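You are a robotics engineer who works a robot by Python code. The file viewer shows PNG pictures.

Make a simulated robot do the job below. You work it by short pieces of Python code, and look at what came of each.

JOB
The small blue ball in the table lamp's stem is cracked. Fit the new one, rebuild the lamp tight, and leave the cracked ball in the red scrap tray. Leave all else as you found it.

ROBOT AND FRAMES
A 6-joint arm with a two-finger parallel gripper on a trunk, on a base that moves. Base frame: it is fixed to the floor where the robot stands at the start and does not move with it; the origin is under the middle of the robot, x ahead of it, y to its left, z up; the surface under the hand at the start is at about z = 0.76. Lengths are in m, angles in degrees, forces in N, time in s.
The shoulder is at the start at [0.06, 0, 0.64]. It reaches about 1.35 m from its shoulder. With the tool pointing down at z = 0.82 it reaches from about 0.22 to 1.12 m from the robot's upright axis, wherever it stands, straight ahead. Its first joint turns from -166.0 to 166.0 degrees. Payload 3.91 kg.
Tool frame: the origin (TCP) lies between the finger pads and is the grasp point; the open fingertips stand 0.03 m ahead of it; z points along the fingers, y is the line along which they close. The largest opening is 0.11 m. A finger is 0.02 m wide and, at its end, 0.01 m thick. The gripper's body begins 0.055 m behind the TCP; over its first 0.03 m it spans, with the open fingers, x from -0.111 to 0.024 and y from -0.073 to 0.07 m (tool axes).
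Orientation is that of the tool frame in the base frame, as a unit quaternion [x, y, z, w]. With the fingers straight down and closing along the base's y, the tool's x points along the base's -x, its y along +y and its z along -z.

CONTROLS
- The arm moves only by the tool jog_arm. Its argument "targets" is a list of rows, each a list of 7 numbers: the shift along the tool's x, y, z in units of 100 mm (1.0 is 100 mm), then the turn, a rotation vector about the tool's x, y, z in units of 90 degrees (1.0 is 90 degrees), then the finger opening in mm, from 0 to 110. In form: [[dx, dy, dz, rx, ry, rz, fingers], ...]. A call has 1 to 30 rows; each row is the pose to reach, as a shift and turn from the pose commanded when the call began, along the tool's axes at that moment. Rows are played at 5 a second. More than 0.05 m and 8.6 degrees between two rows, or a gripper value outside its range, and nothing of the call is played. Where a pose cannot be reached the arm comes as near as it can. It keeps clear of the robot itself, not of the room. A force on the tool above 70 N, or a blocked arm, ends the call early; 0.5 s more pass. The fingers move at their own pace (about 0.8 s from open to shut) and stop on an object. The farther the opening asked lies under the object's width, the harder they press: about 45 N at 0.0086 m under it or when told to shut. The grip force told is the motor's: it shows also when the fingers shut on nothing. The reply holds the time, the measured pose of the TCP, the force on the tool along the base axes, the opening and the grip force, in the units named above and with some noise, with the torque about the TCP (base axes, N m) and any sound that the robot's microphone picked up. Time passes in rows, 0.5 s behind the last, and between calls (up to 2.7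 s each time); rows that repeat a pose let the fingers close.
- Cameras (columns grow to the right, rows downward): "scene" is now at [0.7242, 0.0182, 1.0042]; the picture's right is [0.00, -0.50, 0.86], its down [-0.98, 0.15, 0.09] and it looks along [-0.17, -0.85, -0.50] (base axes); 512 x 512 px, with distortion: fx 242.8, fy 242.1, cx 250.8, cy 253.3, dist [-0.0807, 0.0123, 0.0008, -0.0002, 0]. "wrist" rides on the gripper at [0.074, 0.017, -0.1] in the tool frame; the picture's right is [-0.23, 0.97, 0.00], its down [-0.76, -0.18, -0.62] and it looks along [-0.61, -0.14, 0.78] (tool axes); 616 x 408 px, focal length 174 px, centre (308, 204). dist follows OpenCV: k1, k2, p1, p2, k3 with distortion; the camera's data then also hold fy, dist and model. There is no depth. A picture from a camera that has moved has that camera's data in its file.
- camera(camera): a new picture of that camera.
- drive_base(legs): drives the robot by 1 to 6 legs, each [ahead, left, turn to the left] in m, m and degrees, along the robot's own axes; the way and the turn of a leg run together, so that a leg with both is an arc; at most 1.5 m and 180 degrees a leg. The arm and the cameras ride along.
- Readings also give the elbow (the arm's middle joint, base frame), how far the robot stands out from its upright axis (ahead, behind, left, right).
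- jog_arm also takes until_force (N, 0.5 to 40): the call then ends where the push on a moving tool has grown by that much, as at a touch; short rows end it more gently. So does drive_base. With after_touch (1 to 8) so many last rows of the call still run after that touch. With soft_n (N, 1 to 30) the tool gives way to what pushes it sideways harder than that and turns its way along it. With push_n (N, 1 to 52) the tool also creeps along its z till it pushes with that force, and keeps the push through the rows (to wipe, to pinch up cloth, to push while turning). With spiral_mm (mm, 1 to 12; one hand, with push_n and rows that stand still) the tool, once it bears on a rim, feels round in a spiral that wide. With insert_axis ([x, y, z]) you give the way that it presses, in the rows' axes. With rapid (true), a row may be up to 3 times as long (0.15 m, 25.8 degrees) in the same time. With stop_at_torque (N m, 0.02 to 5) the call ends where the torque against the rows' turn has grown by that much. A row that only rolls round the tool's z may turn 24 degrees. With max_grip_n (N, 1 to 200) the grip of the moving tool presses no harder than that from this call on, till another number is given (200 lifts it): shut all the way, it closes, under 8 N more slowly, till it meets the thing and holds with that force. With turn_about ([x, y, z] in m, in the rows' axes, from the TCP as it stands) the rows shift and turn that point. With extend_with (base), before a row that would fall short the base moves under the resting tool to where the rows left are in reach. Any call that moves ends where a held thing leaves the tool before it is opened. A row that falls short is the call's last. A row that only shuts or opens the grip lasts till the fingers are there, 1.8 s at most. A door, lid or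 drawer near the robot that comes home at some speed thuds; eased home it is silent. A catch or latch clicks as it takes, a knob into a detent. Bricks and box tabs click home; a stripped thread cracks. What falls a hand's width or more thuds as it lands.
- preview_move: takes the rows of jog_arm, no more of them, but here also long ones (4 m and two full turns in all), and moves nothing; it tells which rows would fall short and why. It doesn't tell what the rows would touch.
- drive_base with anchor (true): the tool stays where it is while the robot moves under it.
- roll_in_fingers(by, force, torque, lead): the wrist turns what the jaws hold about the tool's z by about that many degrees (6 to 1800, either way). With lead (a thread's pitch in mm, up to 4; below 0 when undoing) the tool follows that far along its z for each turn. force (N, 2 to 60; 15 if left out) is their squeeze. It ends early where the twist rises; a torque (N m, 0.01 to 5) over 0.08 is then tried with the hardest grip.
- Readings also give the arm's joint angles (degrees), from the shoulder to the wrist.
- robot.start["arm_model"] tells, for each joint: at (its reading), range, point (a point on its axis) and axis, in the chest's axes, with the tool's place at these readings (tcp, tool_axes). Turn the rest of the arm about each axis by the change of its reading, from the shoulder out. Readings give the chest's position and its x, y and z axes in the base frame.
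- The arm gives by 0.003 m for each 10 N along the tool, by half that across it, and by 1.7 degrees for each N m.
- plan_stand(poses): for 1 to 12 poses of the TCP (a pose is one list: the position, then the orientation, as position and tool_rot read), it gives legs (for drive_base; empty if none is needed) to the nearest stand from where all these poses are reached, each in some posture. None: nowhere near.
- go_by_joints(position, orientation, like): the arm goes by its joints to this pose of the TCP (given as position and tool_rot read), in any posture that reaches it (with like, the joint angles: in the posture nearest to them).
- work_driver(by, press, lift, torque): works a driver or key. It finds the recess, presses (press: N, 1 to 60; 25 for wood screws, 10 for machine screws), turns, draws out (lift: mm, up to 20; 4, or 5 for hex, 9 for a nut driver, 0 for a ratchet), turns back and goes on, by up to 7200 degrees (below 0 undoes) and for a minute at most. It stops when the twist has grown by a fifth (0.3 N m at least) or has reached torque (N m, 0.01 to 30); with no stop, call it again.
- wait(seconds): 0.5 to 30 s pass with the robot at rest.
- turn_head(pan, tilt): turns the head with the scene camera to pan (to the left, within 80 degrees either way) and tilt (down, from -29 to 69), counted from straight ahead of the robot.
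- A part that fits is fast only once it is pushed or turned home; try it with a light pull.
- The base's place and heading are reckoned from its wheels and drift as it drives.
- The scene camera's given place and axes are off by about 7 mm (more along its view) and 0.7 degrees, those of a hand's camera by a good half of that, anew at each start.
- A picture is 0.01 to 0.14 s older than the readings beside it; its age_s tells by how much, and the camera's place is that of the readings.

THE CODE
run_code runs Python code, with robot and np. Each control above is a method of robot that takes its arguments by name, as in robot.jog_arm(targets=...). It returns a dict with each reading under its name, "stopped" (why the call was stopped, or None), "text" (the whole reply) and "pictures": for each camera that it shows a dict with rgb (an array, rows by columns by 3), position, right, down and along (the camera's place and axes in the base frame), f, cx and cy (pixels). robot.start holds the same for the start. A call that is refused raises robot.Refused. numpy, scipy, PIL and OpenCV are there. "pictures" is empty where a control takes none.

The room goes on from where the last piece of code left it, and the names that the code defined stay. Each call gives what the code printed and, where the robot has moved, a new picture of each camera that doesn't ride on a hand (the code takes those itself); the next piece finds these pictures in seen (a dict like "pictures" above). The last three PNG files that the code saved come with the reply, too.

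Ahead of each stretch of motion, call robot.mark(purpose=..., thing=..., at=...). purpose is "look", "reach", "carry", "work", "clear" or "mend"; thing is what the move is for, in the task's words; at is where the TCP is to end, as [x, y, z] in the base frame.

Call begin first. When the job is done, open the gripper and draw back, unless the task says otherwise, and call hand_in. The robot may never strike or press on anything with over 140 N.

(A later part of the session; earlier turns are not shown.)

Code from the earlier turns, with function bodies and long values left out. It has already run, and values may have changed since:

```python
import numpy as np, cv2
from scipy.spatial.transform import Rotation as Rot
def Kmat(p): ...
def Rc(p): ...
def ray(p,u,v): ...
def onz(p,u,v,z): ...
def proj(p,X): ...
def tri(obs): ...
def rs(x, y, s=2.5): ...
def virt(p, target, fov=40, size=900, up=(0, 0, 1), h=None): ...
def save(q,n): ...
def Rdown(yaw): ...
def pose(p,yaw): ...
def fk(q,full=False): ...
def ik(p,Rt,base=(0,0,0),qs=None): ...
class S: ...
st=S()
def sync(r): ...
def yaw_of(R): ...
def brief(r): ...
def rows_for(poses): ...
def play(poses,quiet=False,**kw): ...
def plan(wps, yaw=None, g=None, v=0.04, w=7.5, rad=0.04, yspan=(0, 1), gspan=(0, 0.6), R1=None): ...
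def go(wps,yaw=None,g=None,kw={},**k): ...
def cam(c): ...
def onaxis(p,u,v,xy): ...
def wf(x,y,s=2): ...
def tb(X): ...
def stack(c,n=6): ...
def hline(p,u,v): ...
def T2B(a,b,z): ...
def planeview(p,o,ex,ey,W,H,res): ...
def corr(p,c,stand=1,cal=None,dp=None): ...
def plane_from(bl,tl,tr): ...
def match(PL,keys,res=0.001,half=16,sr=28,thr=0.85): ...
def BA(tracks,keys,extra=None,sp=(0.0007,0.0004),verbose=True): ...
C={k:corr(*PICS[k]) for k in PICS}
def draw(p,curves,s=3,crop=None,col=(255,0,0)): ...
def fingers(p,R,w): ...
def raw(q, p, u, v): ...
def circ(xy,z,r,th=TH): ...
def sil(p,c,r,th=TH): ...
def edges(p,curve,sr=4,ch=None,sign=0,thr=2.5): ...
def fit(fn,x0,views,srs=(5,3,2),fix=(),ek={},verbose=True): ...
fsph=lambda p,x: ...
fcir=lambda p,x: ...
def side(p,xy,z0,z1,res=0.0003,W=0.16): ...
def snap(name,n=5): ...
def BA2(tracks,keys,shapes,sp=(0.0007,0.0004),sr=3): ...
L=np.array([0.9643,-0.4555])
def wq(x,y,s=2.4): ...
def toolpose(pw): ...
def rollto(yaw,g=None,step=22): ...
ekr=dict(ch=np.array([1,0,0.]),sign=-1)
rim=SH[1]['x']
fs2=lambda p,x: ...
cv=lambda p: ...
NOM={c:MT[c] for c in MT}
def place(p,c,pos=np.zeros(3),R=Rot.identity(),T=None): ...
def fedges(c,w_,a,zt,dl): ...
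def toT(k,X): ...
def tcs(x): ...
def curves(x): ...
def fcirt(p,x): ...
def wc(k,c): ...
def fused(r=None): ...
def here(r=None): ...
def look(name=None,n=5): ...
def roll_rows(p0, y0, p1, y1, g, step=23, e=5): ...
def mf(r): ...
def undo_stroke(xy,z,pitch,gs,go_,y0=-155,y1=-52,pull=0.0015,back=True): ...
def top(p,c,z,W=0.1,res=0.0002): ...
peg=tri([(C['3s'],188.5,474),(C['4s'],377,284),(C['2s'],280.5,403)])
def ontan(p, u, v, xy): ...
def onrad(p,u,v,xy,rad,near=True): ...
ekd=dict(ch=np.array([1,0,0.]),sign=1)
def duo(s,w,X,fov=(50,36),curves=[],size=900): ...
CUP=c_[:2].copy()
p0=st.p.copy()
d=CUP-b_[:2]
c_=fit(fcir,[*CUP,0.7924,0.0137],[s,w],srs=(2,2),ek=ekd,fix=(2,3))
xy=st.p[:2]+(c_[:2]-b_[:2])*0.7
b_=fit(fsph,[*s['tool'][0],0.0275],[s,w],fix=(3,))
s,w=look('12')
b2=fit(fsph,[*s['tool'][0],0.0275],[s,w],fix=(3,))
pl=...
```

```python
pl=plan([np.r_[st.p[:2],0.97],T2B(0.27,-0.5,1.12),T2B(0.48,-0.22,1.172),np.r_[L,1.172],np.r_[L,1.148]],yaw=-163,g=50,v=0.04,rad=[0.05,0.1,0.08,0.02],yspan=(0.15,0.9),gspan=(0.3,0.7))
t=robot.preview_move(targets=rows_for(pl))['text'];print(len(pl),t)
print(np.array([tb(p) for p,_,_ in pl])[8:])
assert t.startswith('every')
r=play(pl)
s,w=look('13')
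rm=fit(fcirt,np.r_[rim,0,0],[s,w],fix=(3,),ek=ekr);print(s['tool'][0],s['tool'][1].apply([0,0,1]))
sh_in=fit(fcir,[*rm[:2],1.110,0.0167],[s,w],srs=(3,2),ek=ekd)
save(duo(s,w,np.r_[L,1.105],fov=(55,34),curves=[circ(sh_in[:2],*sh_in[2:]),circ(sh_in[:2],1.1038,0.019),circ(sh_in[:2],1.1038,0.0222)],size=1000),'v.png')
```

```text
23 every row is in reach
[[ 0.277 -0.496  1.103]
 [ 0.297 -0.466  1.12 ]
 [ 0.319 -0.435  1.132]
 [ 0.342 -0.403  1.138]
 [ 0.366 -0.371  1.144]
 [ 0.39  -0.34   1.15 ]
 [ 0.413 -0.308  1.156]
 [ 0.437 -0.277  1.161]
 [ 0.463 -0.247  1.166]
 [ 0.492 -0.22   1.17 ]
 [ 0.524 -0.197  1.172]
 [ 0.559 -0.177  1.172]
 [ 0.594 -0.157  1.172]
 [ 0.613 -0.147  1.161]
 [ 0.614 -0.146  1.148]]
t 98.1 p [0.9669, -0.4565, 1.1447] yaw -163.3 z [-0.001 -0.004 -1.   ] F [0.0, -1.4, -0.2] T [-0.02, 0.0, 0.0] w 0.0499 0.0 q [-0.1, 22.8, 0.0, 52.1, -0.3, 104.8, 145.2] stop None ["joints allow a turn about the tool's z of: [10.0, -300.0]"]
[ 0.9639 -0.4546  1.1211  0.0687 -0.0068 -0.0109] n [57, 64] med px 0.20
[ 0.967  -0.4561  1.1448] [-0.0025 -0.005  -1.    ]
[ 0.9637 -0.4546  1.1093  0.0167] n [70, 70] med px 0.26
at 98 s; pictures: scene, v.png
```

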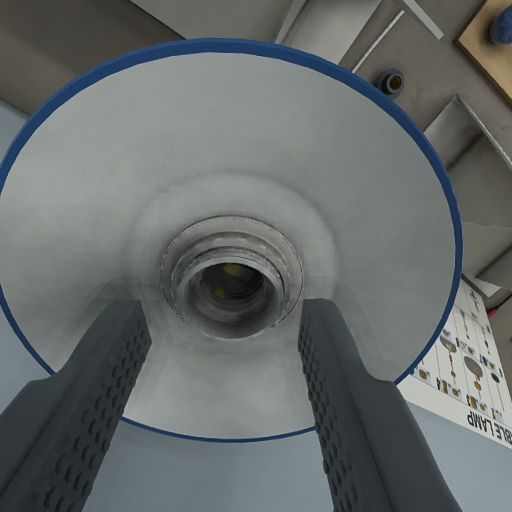

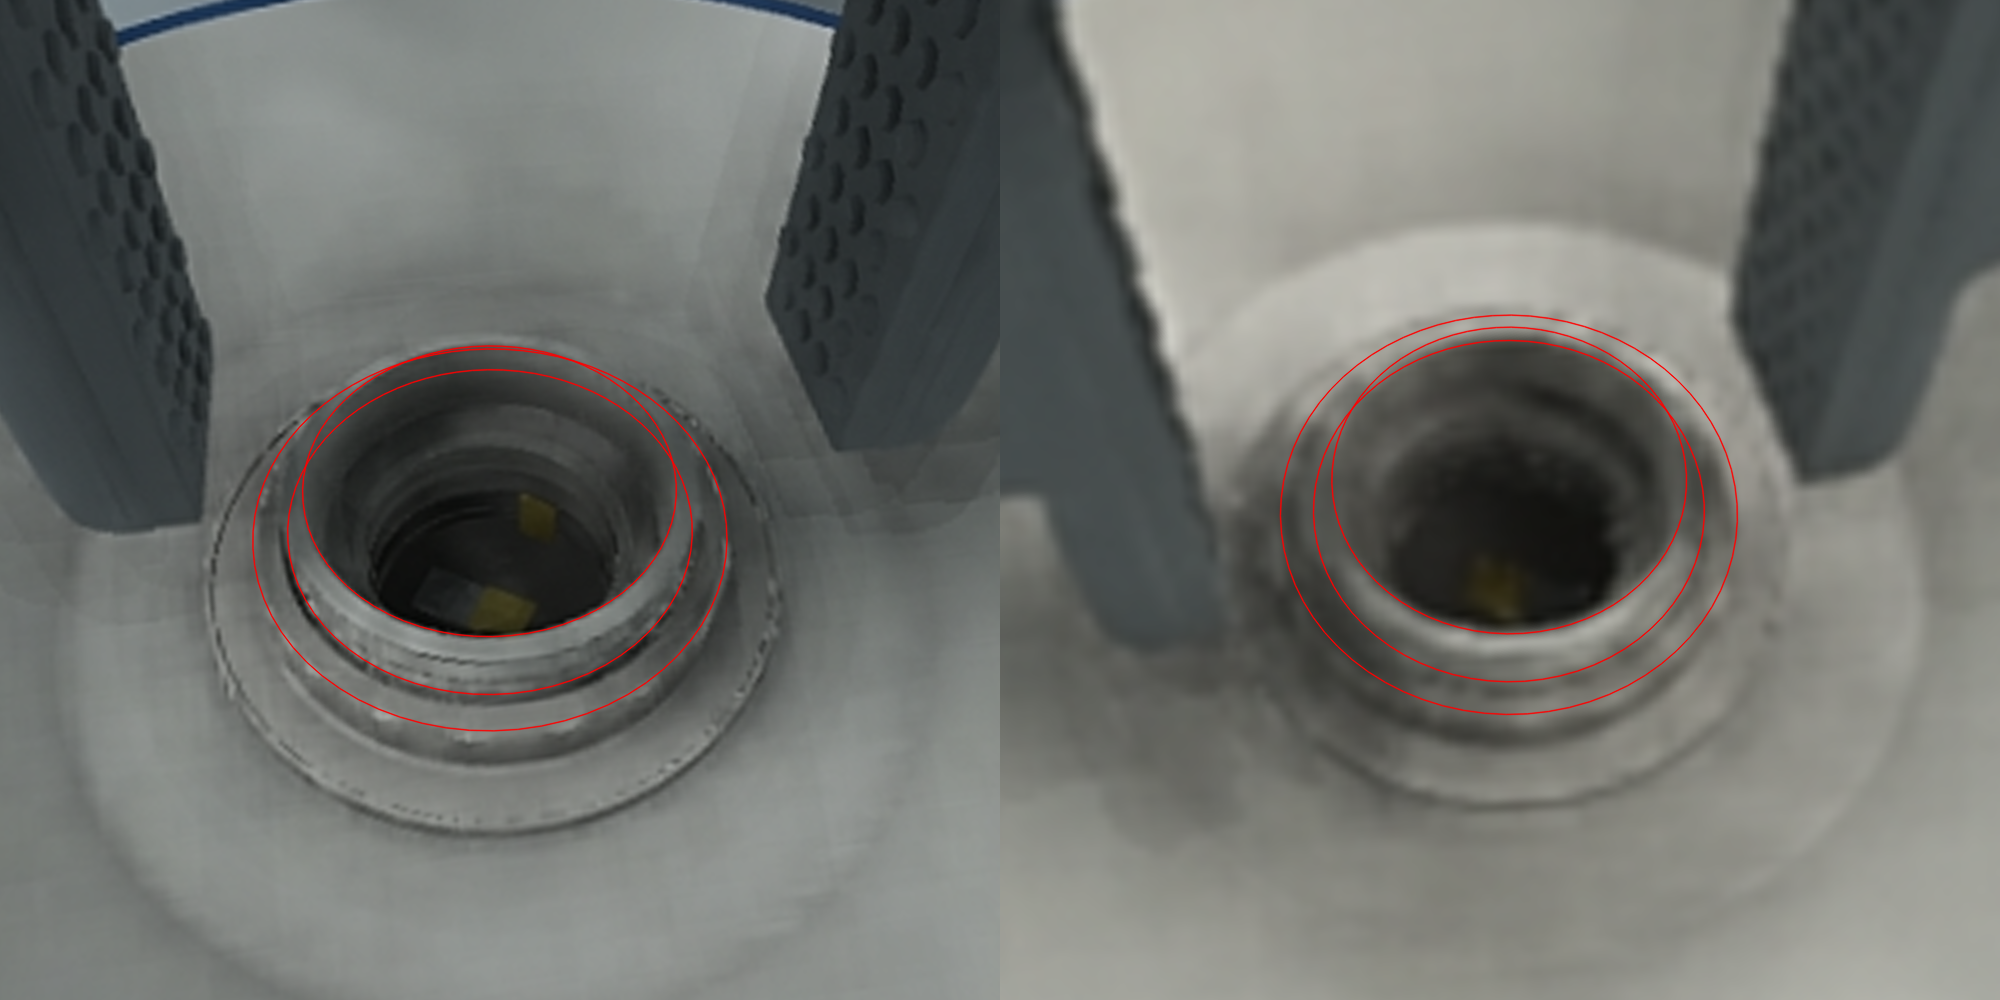

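```python
def meas_unit(s,w,z0=None):
    p,R=s['tool'];x0=np.r_[rim,0,0].copy()
    if z0 is not None: x0[:3]=z0
    rm=fit(fcirt,x0,[s,w],fix=(3,),ek=ekr,srs=(8,4,2),verbose=False)
    up=Rot.from_rotvec([rm[4],rm[5],0]).apply([0,0,1]);return rm,up
def pivot(rm,up,h=0.066): return rm[:3]-up*h
here();rm,up=meas_unit(s,w);pv=pivot(rm,up);print(pv)
tgt=np.r_[pv[:2],rm[2]+0.0127];rel0=s['tool'][0]-np.r_[pv[:2],rm[2]]
pl=[(st.p+(tgt-st.p)*np.array([a,a,b]),Rdown(-165),47) for a,b in((.7,.3),(1,.7),(1,1),(1,1))]
r=play(pl)
s,w=look('14');rm,up=meas_unit(s,w);pv=pivot(rm,up);print('rel before',rel0,'now',s['tool'][0]-np.r_[pv[:2],rm[2]],s['tool'][1].apply([0,0,1]),pv)
save(duo(s,w,np.r_[L,1.105],fov=(55,34),size=900),'v.png')
```

```text
[ 0.9646 -0.455   1.0551]
t 99.3 p [0.964, -0.4564, 1.1345] yaw -164.8 z [-0.007  0.005 -1.   ] F [-0.6, 0.3, 0.3] T [-0.03, 0.0, 0.01] w 0.047 0.2 q [0.0, 22.3, 0.0, 54.1, 0.2, 103.7, 146.7] stop None ["joints allow a turn about the tool's z of: [10.0, -300.0]"]
rel before [ 0.0024 -0.0011  0.0237] now [ 0.0003 -0.0011  0.0133] [-0.006   0.0044 -1.    ] [ 0.9643 -0.4549  1.0552]
at 99 s; pictures: scene, v.png
```

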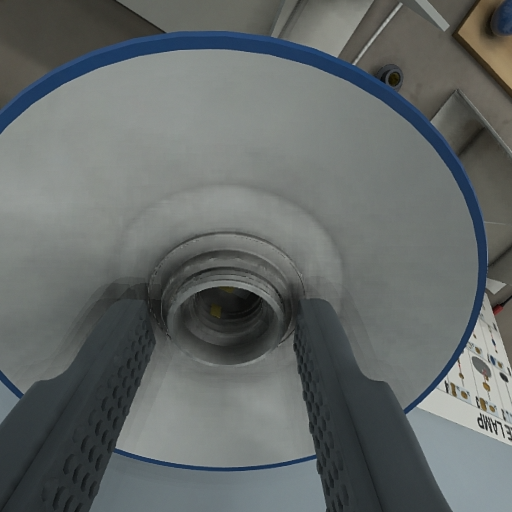

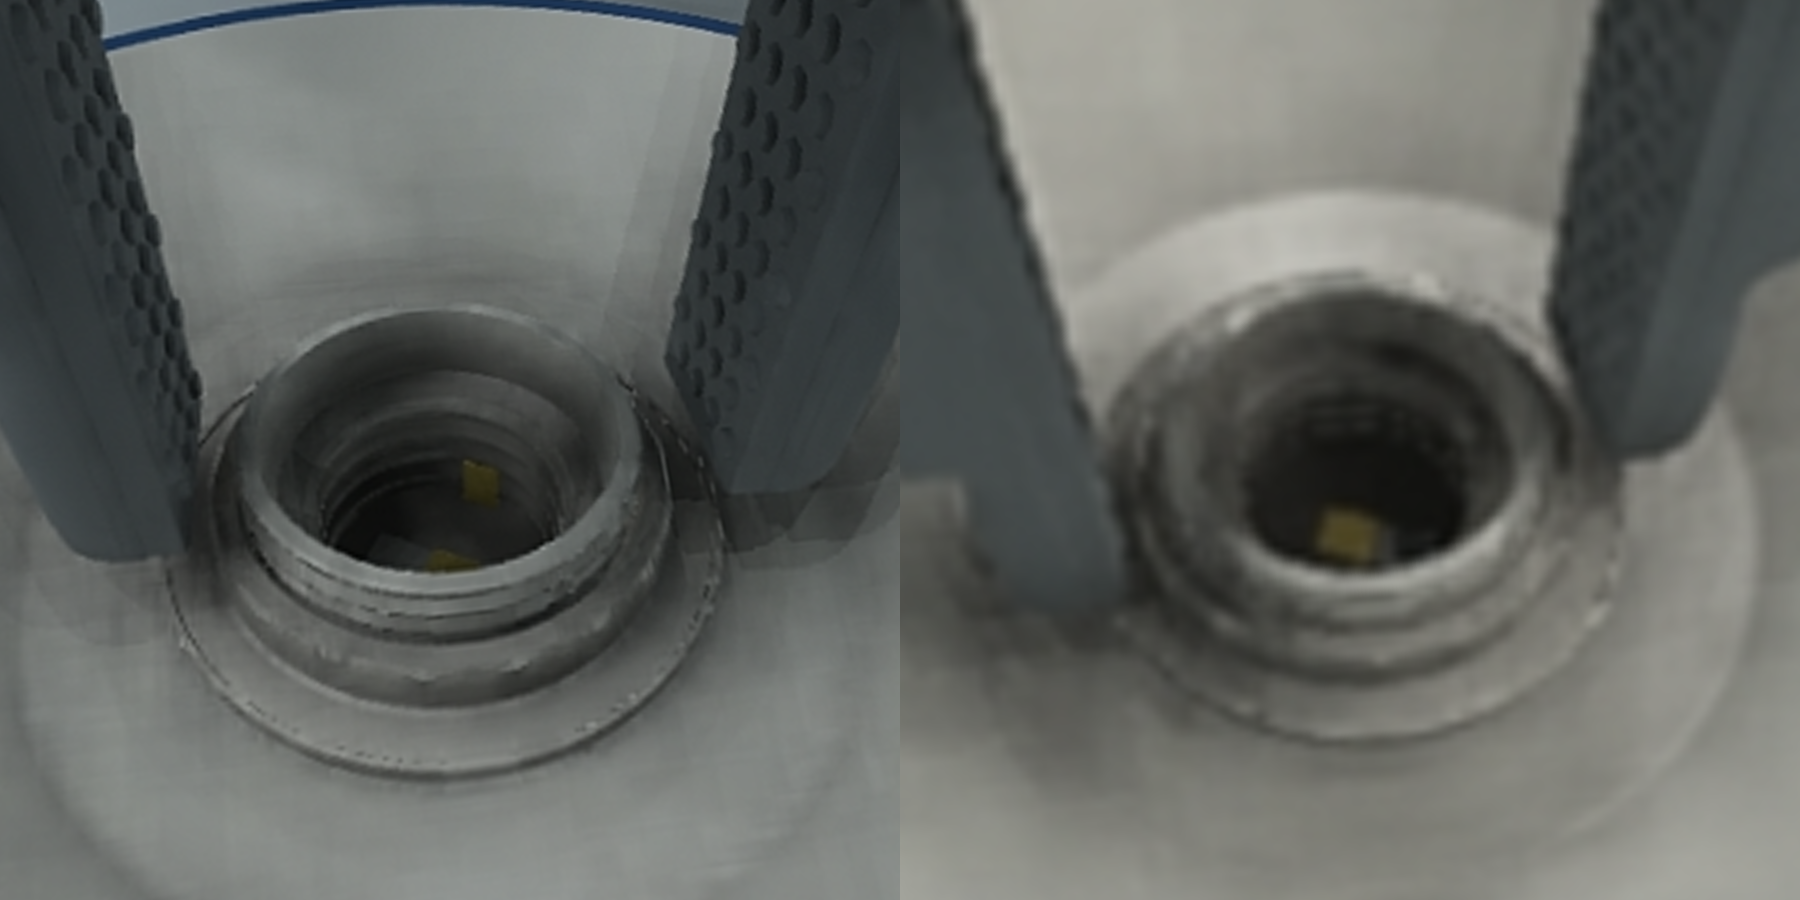

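```python
def halflevel(yaw,f=0.5):
    R=Rot.from_euler('z',yaw-yaw_of(st.R),degrees=True)*st.R
    return Rot.from_rotvec((Rdown(yaw)*R.inv()).as_rotvec()*f)*R
here();y0=yaw_of(st.R);R0=halflevel(y0)
tgt=np.r_[pv[:2],rm[2]+0.0126]
robot.mark(purpose='work',thing='lamp socket',at=list(tgt))
r=play([(tgt,R0,47)]*2+[(tgt,R0,31)]*2)
st.R=Rdown(y0)
s,w=look('15');rm,up=meas_unit(s,w);pv=pivot(rm,up);print('rel',s['tool'][0]-np.r_[pv[:2],rm[2]],s['tool'][1].apply([0,0,1]),rm,mf(r))
save(duo(s,w,np.r_[L,1.105],fov=(55,34),size=900),'v.png')
```

```text
t 101.0 p [0.9645, -0.4546, 1.1338] yaw -164.7 z [ 0.  0. -1.] F [0.0, -0.4, 0.3] T [-0.04, -0.03, 0.02] w 0.0367 27.0 q [-0.1, 21.9, 0.0, 54.7, 0.0, 103.0, 146.8] stop None ['mean force: [0.09, 0.3, -0.26]', "joints allow a turn about the tool's z of: [10.0, -300.0]"]
rel [0.0002 0.0003 0.0125] [-0.0002 -0.0005 -1.    ] [ 0.9639 -0.4549  1.1213  0.0687 -0.0046 -0.0061] [ 0.09  0.3  -0.26]
at 101 s; pictures: scene, v.png
```

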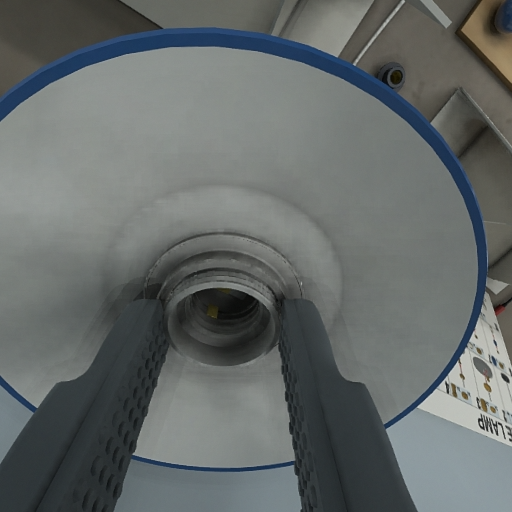

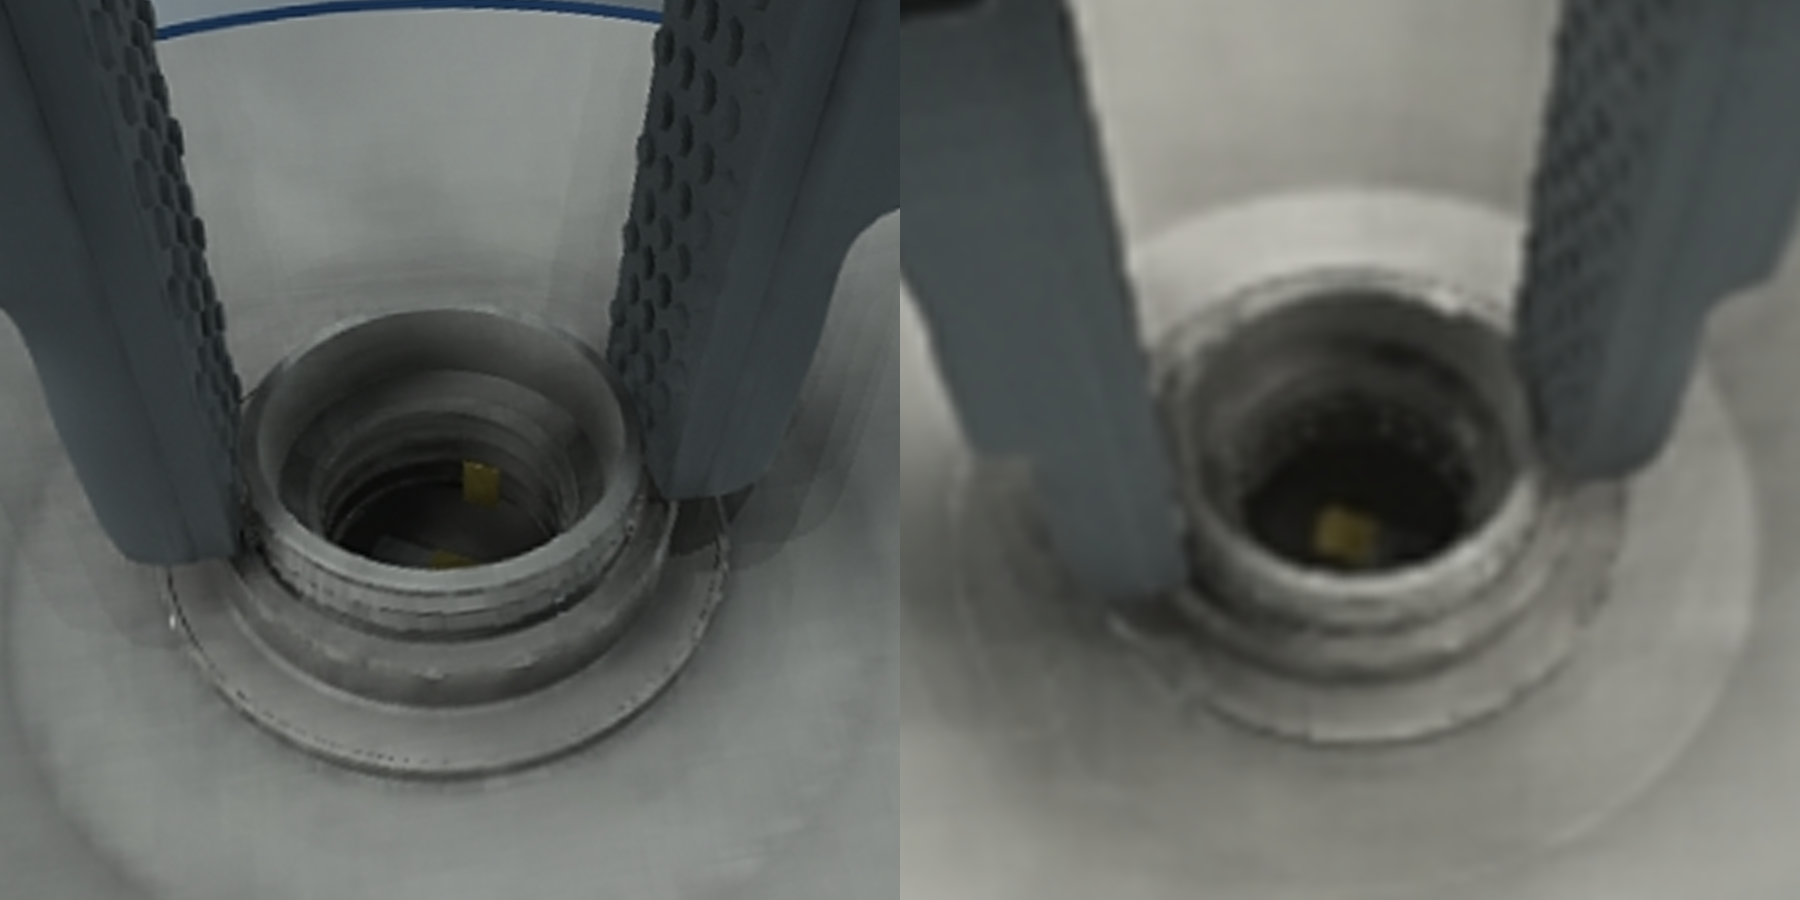

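```python
p0=st.p.copy();y0=yaw_of(st.R)
ys=np.r_[y0+np.array([2,5,9,15,25]),np.linspace(y0+25,-52,6)[1:]]
r=play([(p0,Rdown(y),31) for y in ys],stop_at_torque=0.15)
s,w=look('16');rm,up=meas_unit(s,w);pv=pivot(rm,up);print('rel',s['tool'][0]-np.r_[pv[:2],rm[2]],s['tool'][1].apply([0,0,1]),rm,mf(r))
save(duo(s,w,np.r_[L,1.105],fov=(55,70),size=900),'v.png')
```

```text
t 104.6 p [0.964, -0.4551, 1.1341] yaw -52.1 z [ 0.001  0.002 -1.   ] F [0.6, -0.5, 0.9] T [-0.01, -0.05, -0.02] w 0.0367 27.0 q [0.0, 21.9, 0.0, 54.7, 0.1, 103.1, 34.1] stop None ["joints allow a turn about the tool's z of: [120.0, -190.0]"]
rel [-0.0004 -0.0004  0.0127] [ 0.0012  0.0028 -1.    ] [ 0.9638 -0.4554  1.122   0.0687  0.0127 -0.0031] [ 0.6 -0.5  0.9]
at 105 s; pictures: scene, v.png
```

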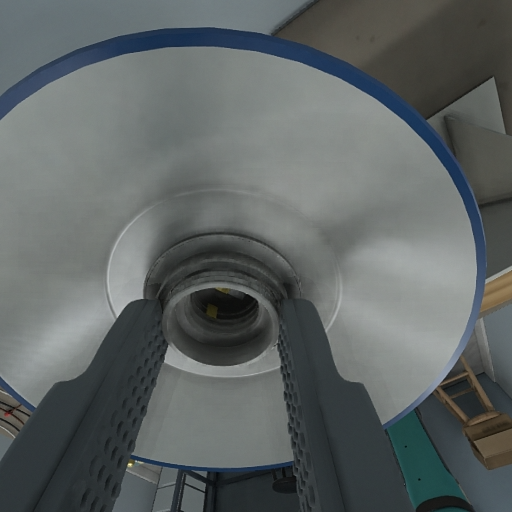

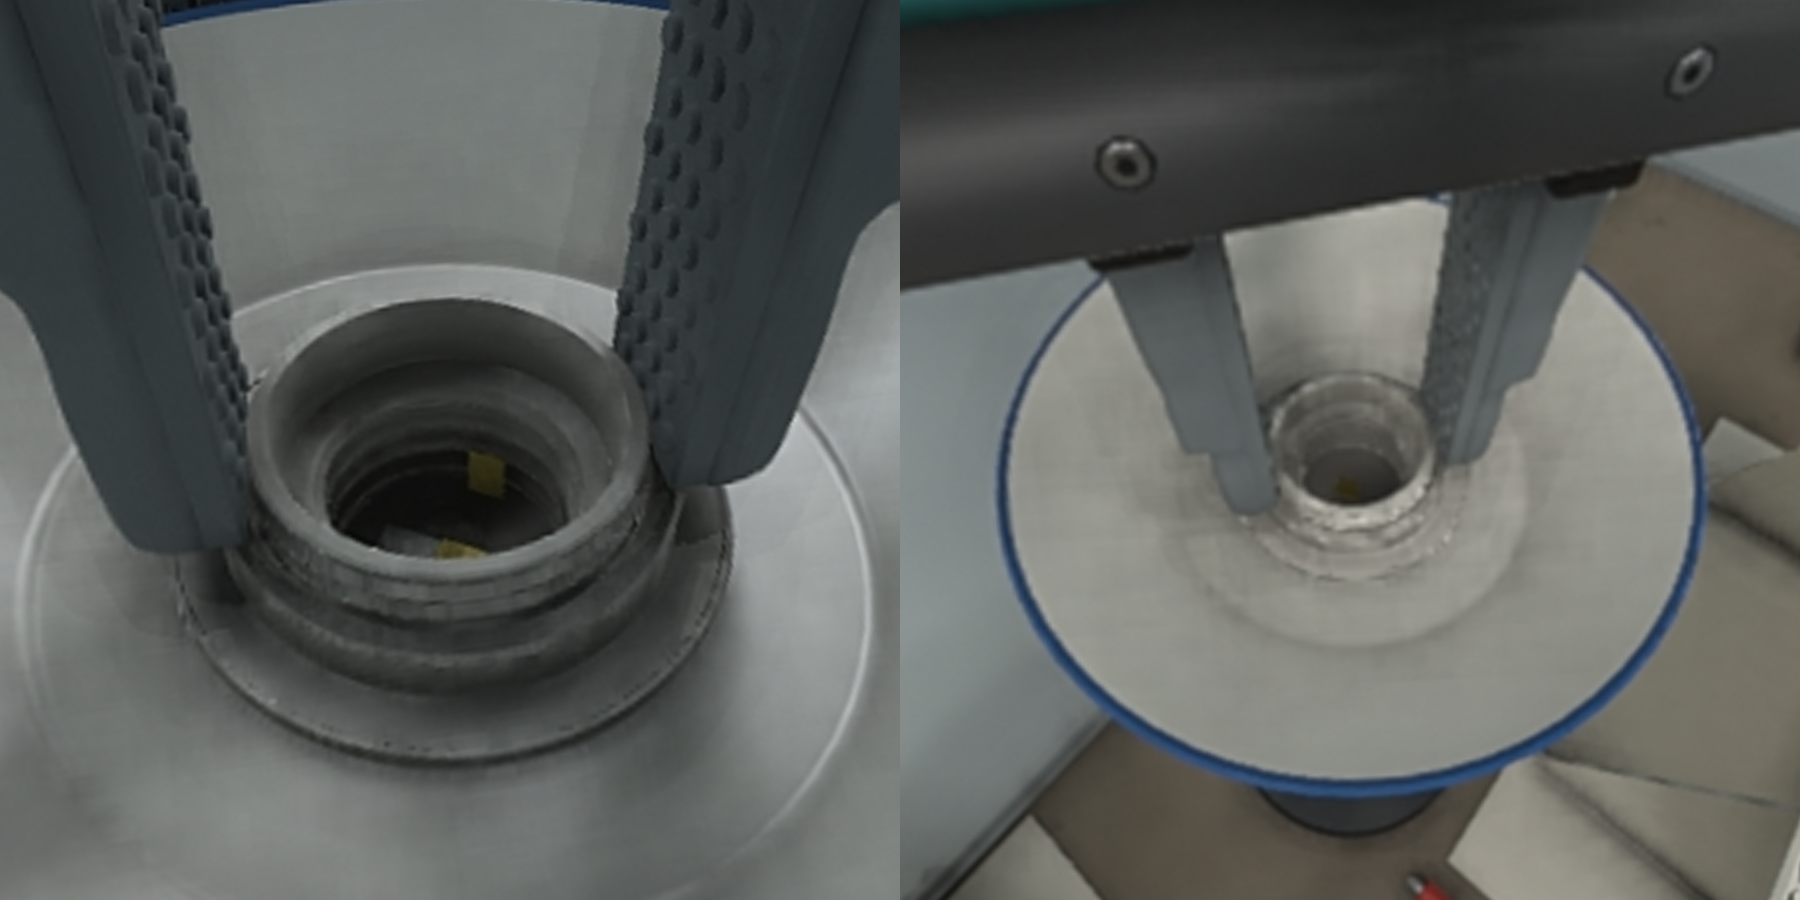

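```python
xyc=p0[:2].copy();zc=p0[2];sock_turn=113;ZR=[(0,1.1213),(113,rm[2])]
def sock_loop(n,pitch=0.001):
    global xyc,zc,sock_turn,r,s,w,rm,up
    for i in range(n):
        zc,r=undo_stroke(xyc,zc,pitch,31,46,y0=-165,y1=-52,pull=0.0025);sock_turn+=113
        s,w=look(n=2);rm,up=meas_unit(s,w,z0=np.r_[L,s['tool'][0][2]-0.0125]);pv=pivot(rm,up);rel=s['tool'][0]-np.r_[pv[:2],rm[2]]
        ZR.append((sock_turn,rm[2]));print('   turn',sock_turn,'rim',rm[:3],'tilt',rm[4:],'rel',rel,'tool',s['tool'][1].apply([0,0,1]))
        zc-=0.6*(rel[2]-0.0125);xyc=xyc-0.4*rel[:2]
        if r['stopped'] or mf(r)[2]>-2.8 or abs(r['gripper_width']-0.0367)>0.002: break
sock_loop(4)
```

```text
z 1.1341 F [-2.03 -1.09 -5.09] T [-0.07, 0.16, -0.02] w 0.0367 26.4 [0.9641, -0.4563, 1.1345] 109.7 None []
   turn 226 rim [ 0.9638 -0.456   1.1216] tilt [ 0.0092 -0.003 ] rel [-0.0001 -0.0003  0.0128] tool [-0.0072 -0.0009 -1.    ]
z 1.1342 F [ 1.42 -1.47 -4.91] T [-0.01, -0.1, -0.04] w 0.0363 26.3 [0.964, -0.4552, 1.1352] 115.0 None []
   turn 339 rim [ 0.9639 -0.455   1.1218] tilt [-0.0096 -0.0063] rel [-0.0005  0.0005  0.0131] tool [ 0.0053  0.0034 -1.    ]
z 1.1342 F [ 2.14  1.03 -4.57] T [0.07, -0.12, 0.03] w 0.0365 27.0 [0.9643, -0.4556, 1.1349] 120.8 None []
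   turn 452 rim [ 0.9638 -0.4547  1.1225] tilt [-0.0071 -0.0028] rel [-0.0001 -0.      0.0125] tool [ 0.0075  0.0072 -0.9999]
z 1.1345 F [-2.11 -0.94 -3.65] T [-0.14, 0.19, -0.03] w 0.0365 26.2 [0.9638, -0.456, 1.1356] 126.8 None []
   turn 565 rim [ 0.964  -0.4556  1.1229] tilt [ 0.0073 -0.0088] rel [-0.0004 -0.0004  0.0129] tool [-0.0029  0.0001 -1.    ]
at 127 s; pictures: scene
```

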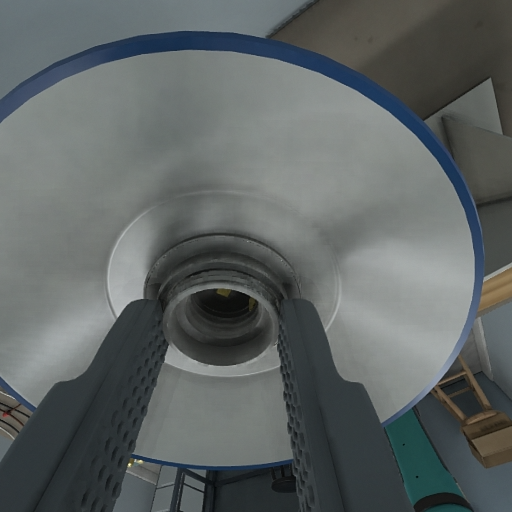

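```python
sock_loop(12)
```

```text
z 1.1346 F [-1.83 -0.77 -6.46] T [0.01, 0.05, -0.01] w 0.0368 27.8 [0.9643, -0.4553, 1.1352] 132.2 None []
   turn 678 rim [ 0.9645 -0.4551  1.1229] tilt [0.0019 0.0073] rel [0.0001 0.0003 0.0127] tool [-0.0016 -0.0021 -1.    ]
z 1.1347 F [-2.25 -1.13 -3.56] T [-0.08, 0.19, -0.01] w 0.0368 26.7 [0.9642, -0.4556, 1.1354] 137.8 None []
   turn 791 rim [ 0.964  -0.4549  1.1232] tilt [-0.0006 -0.0038] rel [-0.0002  0.      0.0127] tool [-0.0007 -0.0015 -1.    ]
z 1.1349 F [-0.31  0.18 -6.79] T [0.04, -0.01, -0.03] w 0.0368 26.9 [0.9641, -0.4568, 1.1363] 143.6 None []
   turn 904 rim [ 0.9644 -0.4559  1.1238] tilt [0.0054 0.001 ] rel [ 0.0003 -0.0006  0.0125] tool [ 0.0004  0.0006 -1.    ]
z 1.1352 F [ 1.25 -0.12 -2.75] T [-0.06, 0.18, -0.01] w 0.0367 25.4 [0.9638, -0.4563, 1.1368] 149.3 None []
   turn 1017 rim [ 0.9638 -0.4564  1.1245] tilt [0.0087 0.0049] rel [ 0.0001 -0.0001  0.0128] tool [ 0.001  -0.0045 -1.    ]
at 149 s; pictures: scene
```

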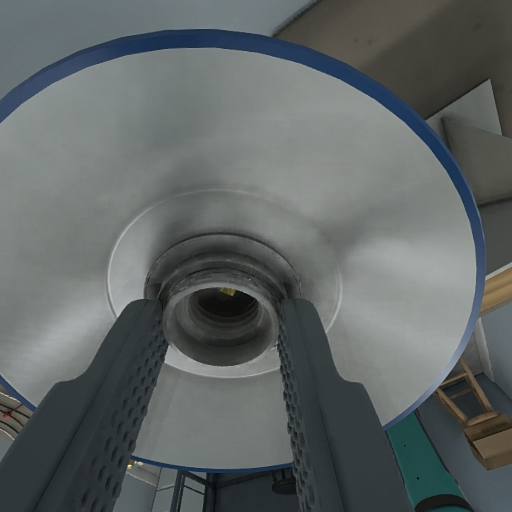

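```python
def extra_pull(d=0.002):
    r=play([(st.p+[0,0,d],st.R,st.g)]*4,quiet=True);print('extra pull F',mf(r),r['position'],r['wrist_torque']);return r
r=extra_pull()
s,w=look(n=2);rm,up=meas_unit(s,w,z0=np.r_[L,s['tool'][0][2]-0.0125]);print(rm,s['tool'][0])
```

```text
extra pull F [ -2.66  -0.43 -10.39] [0.9639, -0.4565, 1.1368] [-0.05, 0.23, 0.0]
[ 0.9639 -0.4565  1.1244  0.0687  0.0111  0.006 ] [ 0.9637 -0.456   1.1372]
at 150 s; pictures: scene
```

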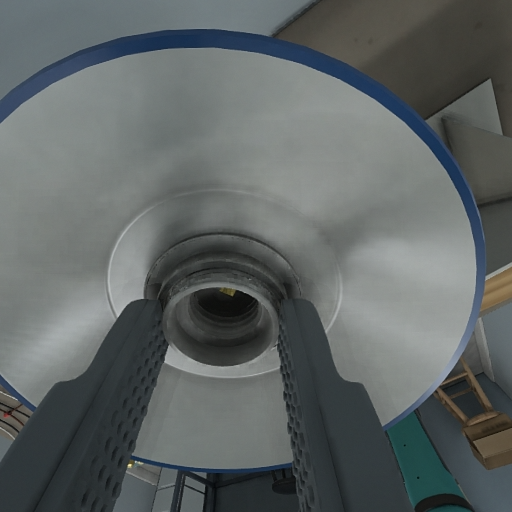

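```python
def sock_loop(n,pitch=0.001):
    global xyc,zc,sock_turn,r,s,w,rm,up
    for i in range(n):
        zc,r=undo_stroke(xyc,zc,pitch,31,46,y0=-165,y1=-52,pull=0.0032);sock_turn+=113
        s,w=look(n=2);rm,up=meas_unit(s,w,z0=np.r_[L,s['tool'][0][2]-0.0125]);pv=pivot(rm,up);rel=s['tool'][0]-np.r_[pv[:2],rm[2]]
        ZR.append((sock_turn,rm[2]));print('   turn',sock_turn,'rim',rm[:3],'excess %.4f'%(rm[2]-1.1213-sock_turn/360e3),'rel',rel)
        zc-=0.5*(rel[2]-0.0125);xyc=xyc-0.4*rel[:2]
        if r['stopped'] or mf(r)[2]>-2.8 or abs(r['gripper_width']-0.0367)>0.002: break
sock_loop(12)
```

```text
z 1.1354 F [-3.54  0.64 -7.64] T [0.05, 0.15, -0.01] w 0.0364 25.7 [0.9634, -0.4533, 1.1369] 155.6 None []
   turn 1130 rim [ 0.9646 -0.4543  1.1253] excess 0.0008 rel [0.0005 0.001  0.0122]
z 1.1358 F [-0.3  -0.69 -6.25] T [0.02, -0.03, -0.01] w 0.0364 27.1 [0.9644, -0.4565, 1.1369] 161.1 None []
   turn 1243 rim [ 0.9633 -0.4548  1.1249] excess 0.0002 rel [ 0.0002 -0.0009  0.0127]
z 1.1360 F [ 0.22 -0.6  -5.6 ] T [-0.11, 0.17, -0.05] w 0.0365 27.2 [0.9639, -0.4562, 1.1374] 166.8 None []
   turn 1356 rim [ 0.9639 -0.4562  1.1254] excess 0.0004 rel [-0.0001 -0.0008  0.0129]
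z 1.1361 F [ 0.14 -0.32 -0.94] T [0.01, 0.0, -0.01] w 0.0368 27.9 [0.9622, -0.4543, 1.1415] 172.6 None []
   turn 1469 rim [ 0.963  -0.4547  1.1292] excess 0.0038 rel [-0.0011 -0.0002  0.0118]
at 173 s; pictures: scene
```

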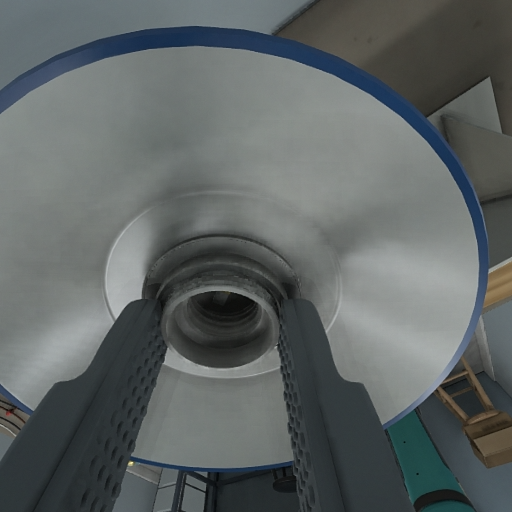

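```python
print(rm,st.p,s['tool'][0])
# pegs of the left board, in the close early views
g0=tri([(C['0s'],74,334),(C['1s'],108,448),(C['0w'],182,149)]);print(g0)
g1=tri([(C['0s'],67,418),(C['0w'],152,85)]);print(g1)
ims=[]
for k in('0s','1s','0w','4s'):
    q=virt(C[k],g0[0],6 if k!='4s' else 3.2,450);ims.append(draw(q,[circ(g0[0][:2],g0[0][2],0.004)],1))
ims2=[]
for k in('0s','2s','3s','4s'):
    q=virt(C[k],peg[0],4,450);ims2.append(draw(q,[circ(peg[0][:2],0.778,0.004),circ(peg[0][:2],0.771,0.004)],1))
save(np.vstack([np.hstack(ims),np.hstack(ims2)]),'v.png')
```

```text
[ 0.963  -0.4547  1.1292  0.0687  0.0051 -0.0194] [ 0.9643 -0.4545  1.1393] [ 0.9632 -0.4545  1.1409]
(array([ 0.6253, -0.04  ,  0.8009]), [array([-40.6,  16. ]), array([59.2,  8.4]), array([19.2,  8. ])])
(array([ 0.5397, -0.0586,  0.7793]), [array([0.4, 0. ]), array([0.3, 0.1])])
at 173 s; pictures: v.png
```

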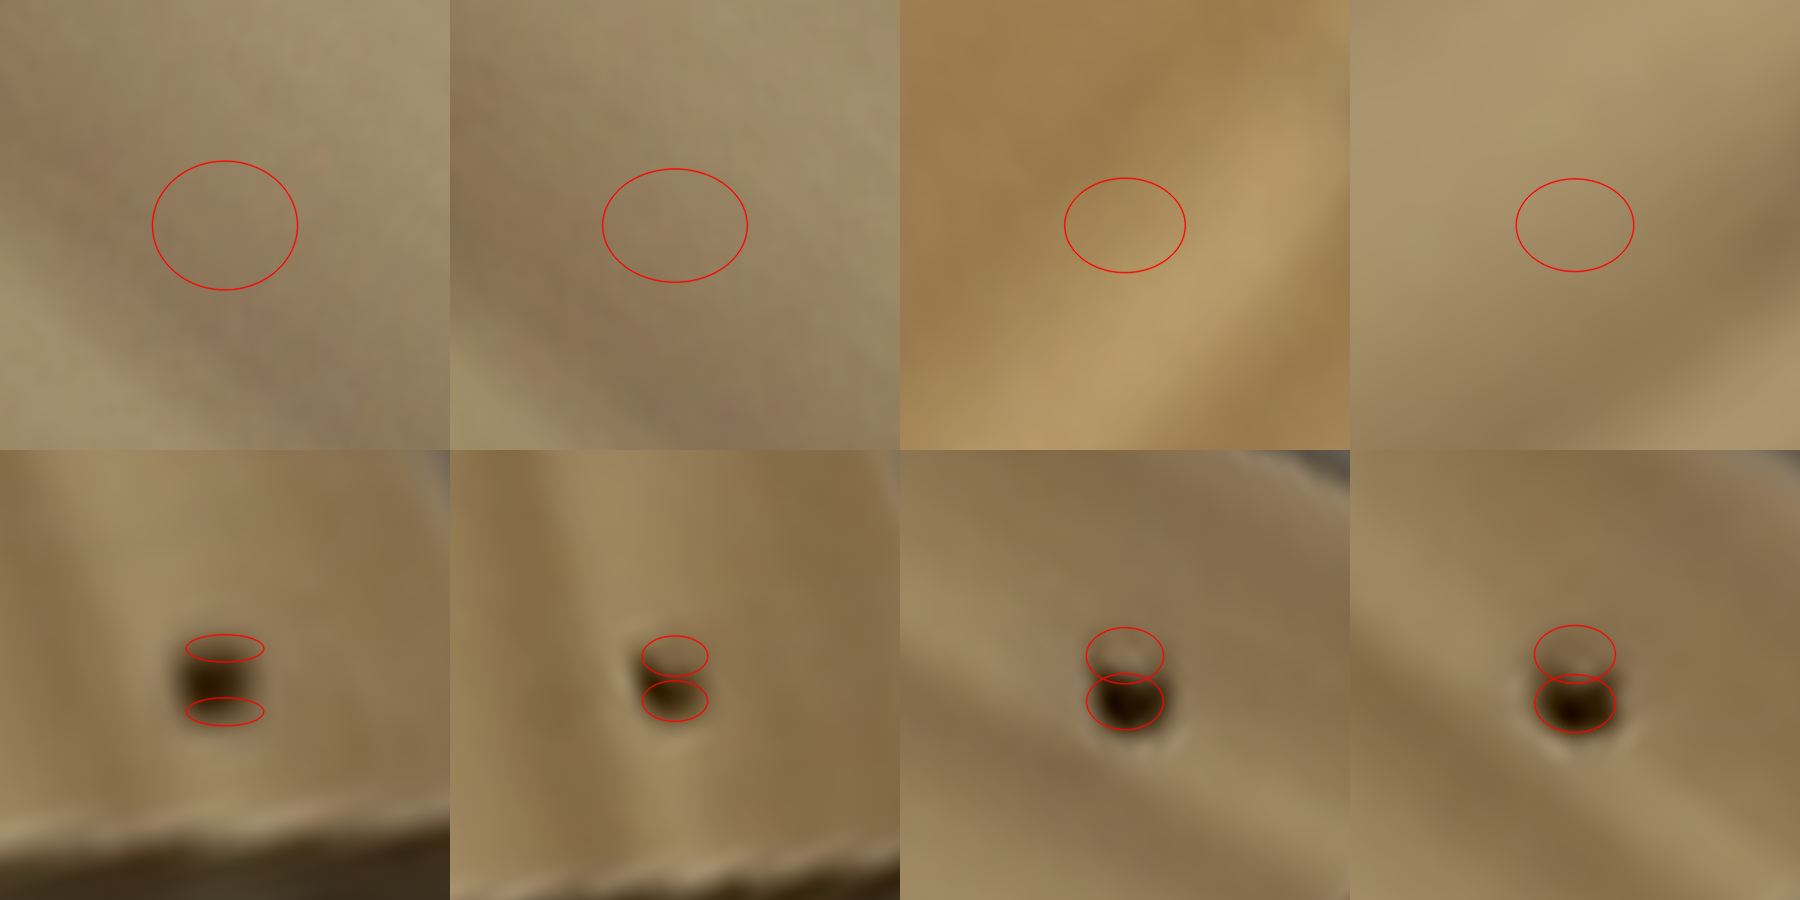

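```python
PEG=np.array([0.3970,-0.5174])
robot.mark(purpose='carry',thing='lamp socket with shade',at=[*PEG,0.853])
pl=plan([np.r_[st.p[:2],1.185],T2B(0.36,-0.25,1.17),T2B(0.12,-0.36,1.03),np.r_[PEG,0.95],np.r_[PEG,0.884]],yaw=-60,v=0.034,rad=[0.025,0.12,0.08,0.04])
t=robot.preview_move(targets=rows_for(pl))['text'];print(len(pl),t)
assert t.startswith('every') and len(pl)<=30
r=play(pl)
s,w=look('17');rm,up=meas_unit(s,w,z0=s['tool'][0]-[0,0,0.012]);print(rm,s['tool'][0],s['tool'][1].apply([0,0,1]),'cap bottom',rm[:3]-up*0.0693)
save(cv2.resize(w['rgb'],None,fx=2.4,fy=2.4,interpolation=cv2.INTER_CUBIC),'w.png')
```

```text
25 every row is in reach
t 178.8 p [0.3972, -0.5164, 0.8839] yaw -60.0 z [ 0.001  0.002 -1.   ] F [0.3, 0.1, -2.1] T [0.0, 0.02, -0.01] w 0.0368 28.0 q [40.7, -21.9, 0.0, 129.0, 0.1, 72.9, 1.2] stop None ["joints allow a turn about the tool's z of: [170.0, -170.0]"]
[ 0.397  -0.5163  0.872   0.0687  0.0051 -0.0196] [ 0.3973 -0.5162  0.8838] [ 0.0014  0.0029 -1.    ] cap bottom [ 0.3984 -0.516   0.8027]
at 179 s; pictures: scene, w.png
```

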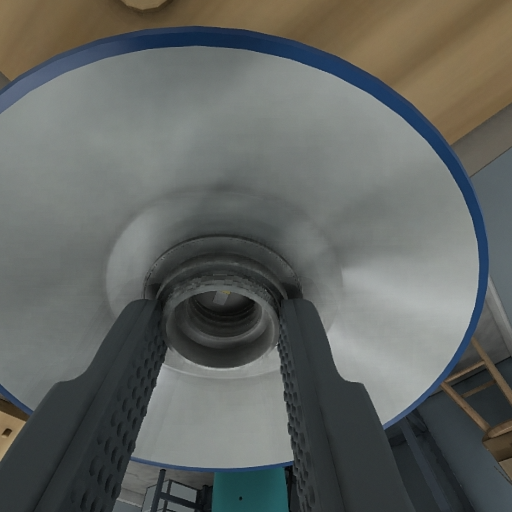

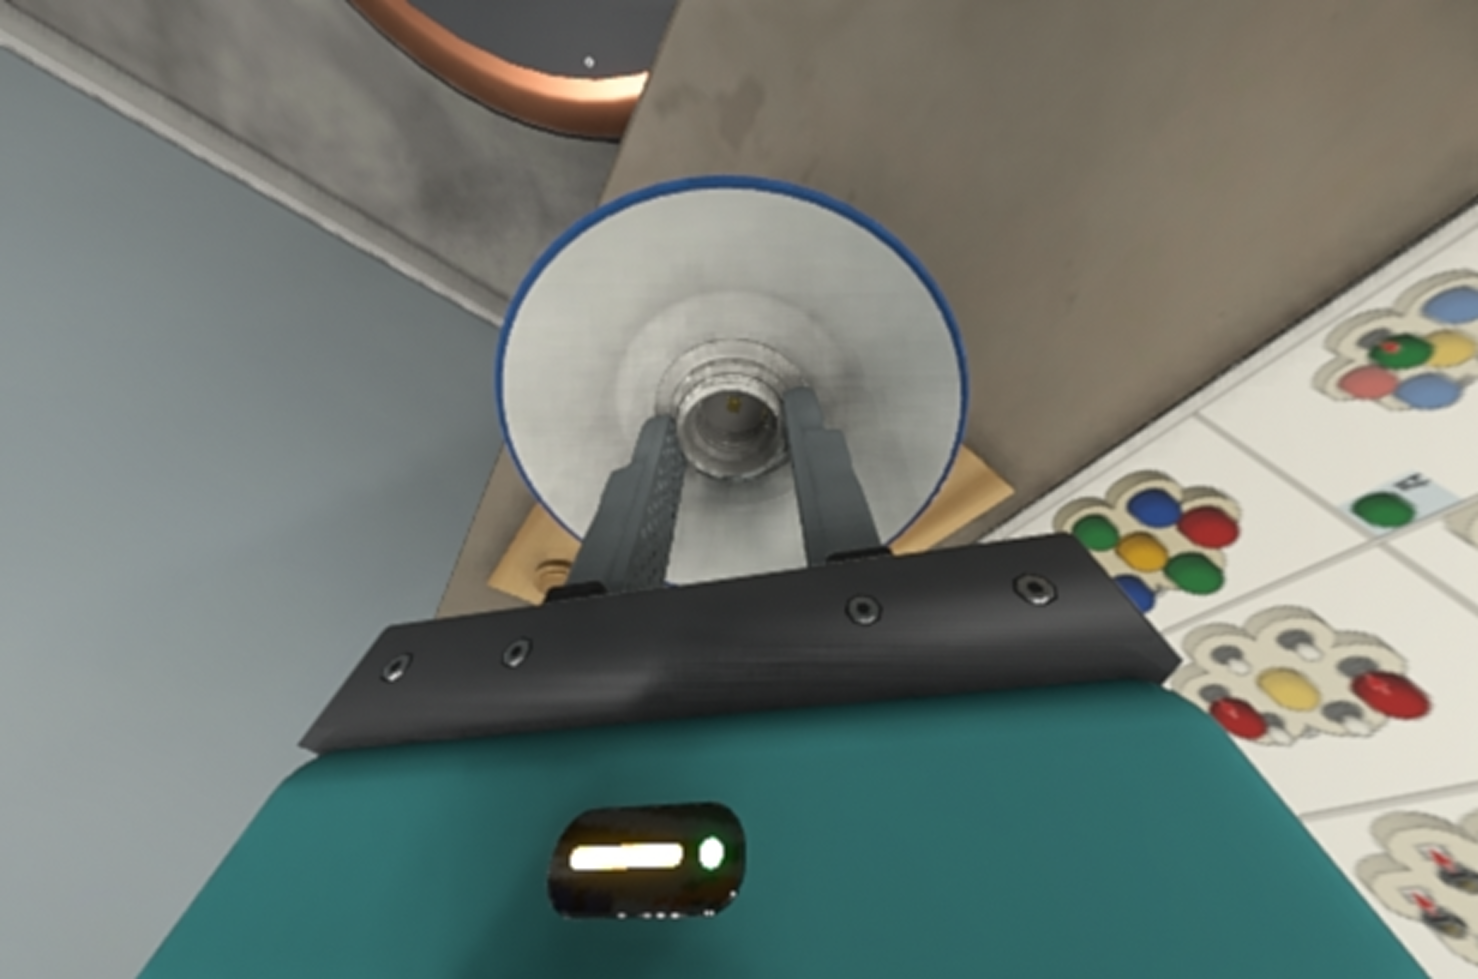

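```python
UT=(s['tool'][1].inv().apply(rm[:3]-s['tool'][0]),s['tool'][1].inv().apply(up));print(UT)
robot.mark(purpose='look',thing='peg under the socket',at=list(st.p))
r=robot.turn_head(pan=0,tilt=-6);st.last=r;print(r['text'])
ps_=stack('scene');pw_=stack('wrist')
so=corr(ps_,'s');C['18s']=so
pw0=cam('wrist');Rw=Rot.from_matrix(Rc(pw0))*NOM['w'][1].inv();Rt=Rot.concatenate([Rw,Rot.from_quat(r['tool_rot'])]).mean()
pt=(np.array(r['position'])+pw0['position']-Rt.apply(NOM['w'][0]))/2;print(pt,Rt.inv().apply(so['position']-pt))
rc=pt+Rt.apply(UT[0]);uu=Rt.apply(UT[1])
def tcirc(c,u,r_): return c+Rot.align_vectors([u],[[0,0,1]])[0].apply(circ([0,0],0,r_))
save(draw(so,[tcirc(rc,uu,0.0687),circ(PEG,0.779,0.004),circ(PEG,0.771,0.004),tcirc(rc-uu*0.0693,uu,0.011)],3,(0,150,512,512)),'v.png')
```

```text
(array([-0.    , -0.0003,  0.0118]), array([ 0.0072, -0.0169, -0.9998]))
t: 180.2
position: [0.3973, -0.5164, 0.8839]
tool_rot: [0.5, 0.866, 0.001, 0.0]
force: [-0.1, -0.1, -0.6]
wrist_torque: [-0.01, 0.02, 0.0]
gripper_width: 0.0368
gripper_force: 27.6
joint angles: [40.7, -21.9, 0.0, 129.0, 0.2, 72.9, 1.2]
elbow: [0.1162, -0.0571, 1.2051]
robot x, y, heading: [0.1533, -0.1924, -18.2]
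stands out: [0.455, 0.305, 0.305, 0.351]
chest position: [0.2118, -0.2097, 0.6393]
chest axes: [[0.9502, -0.3116, -0.0011], [0.3116, 0.9502, 0.0002], [0.001, -0.0005, 1.0]]
head pan, tilt: [0.1, -6.0]
[ 0.3975 -0.5161  0.8834] [-0.1172 -0.0095 -0.0333]
at 180 s; pictures: scene, v.png
```

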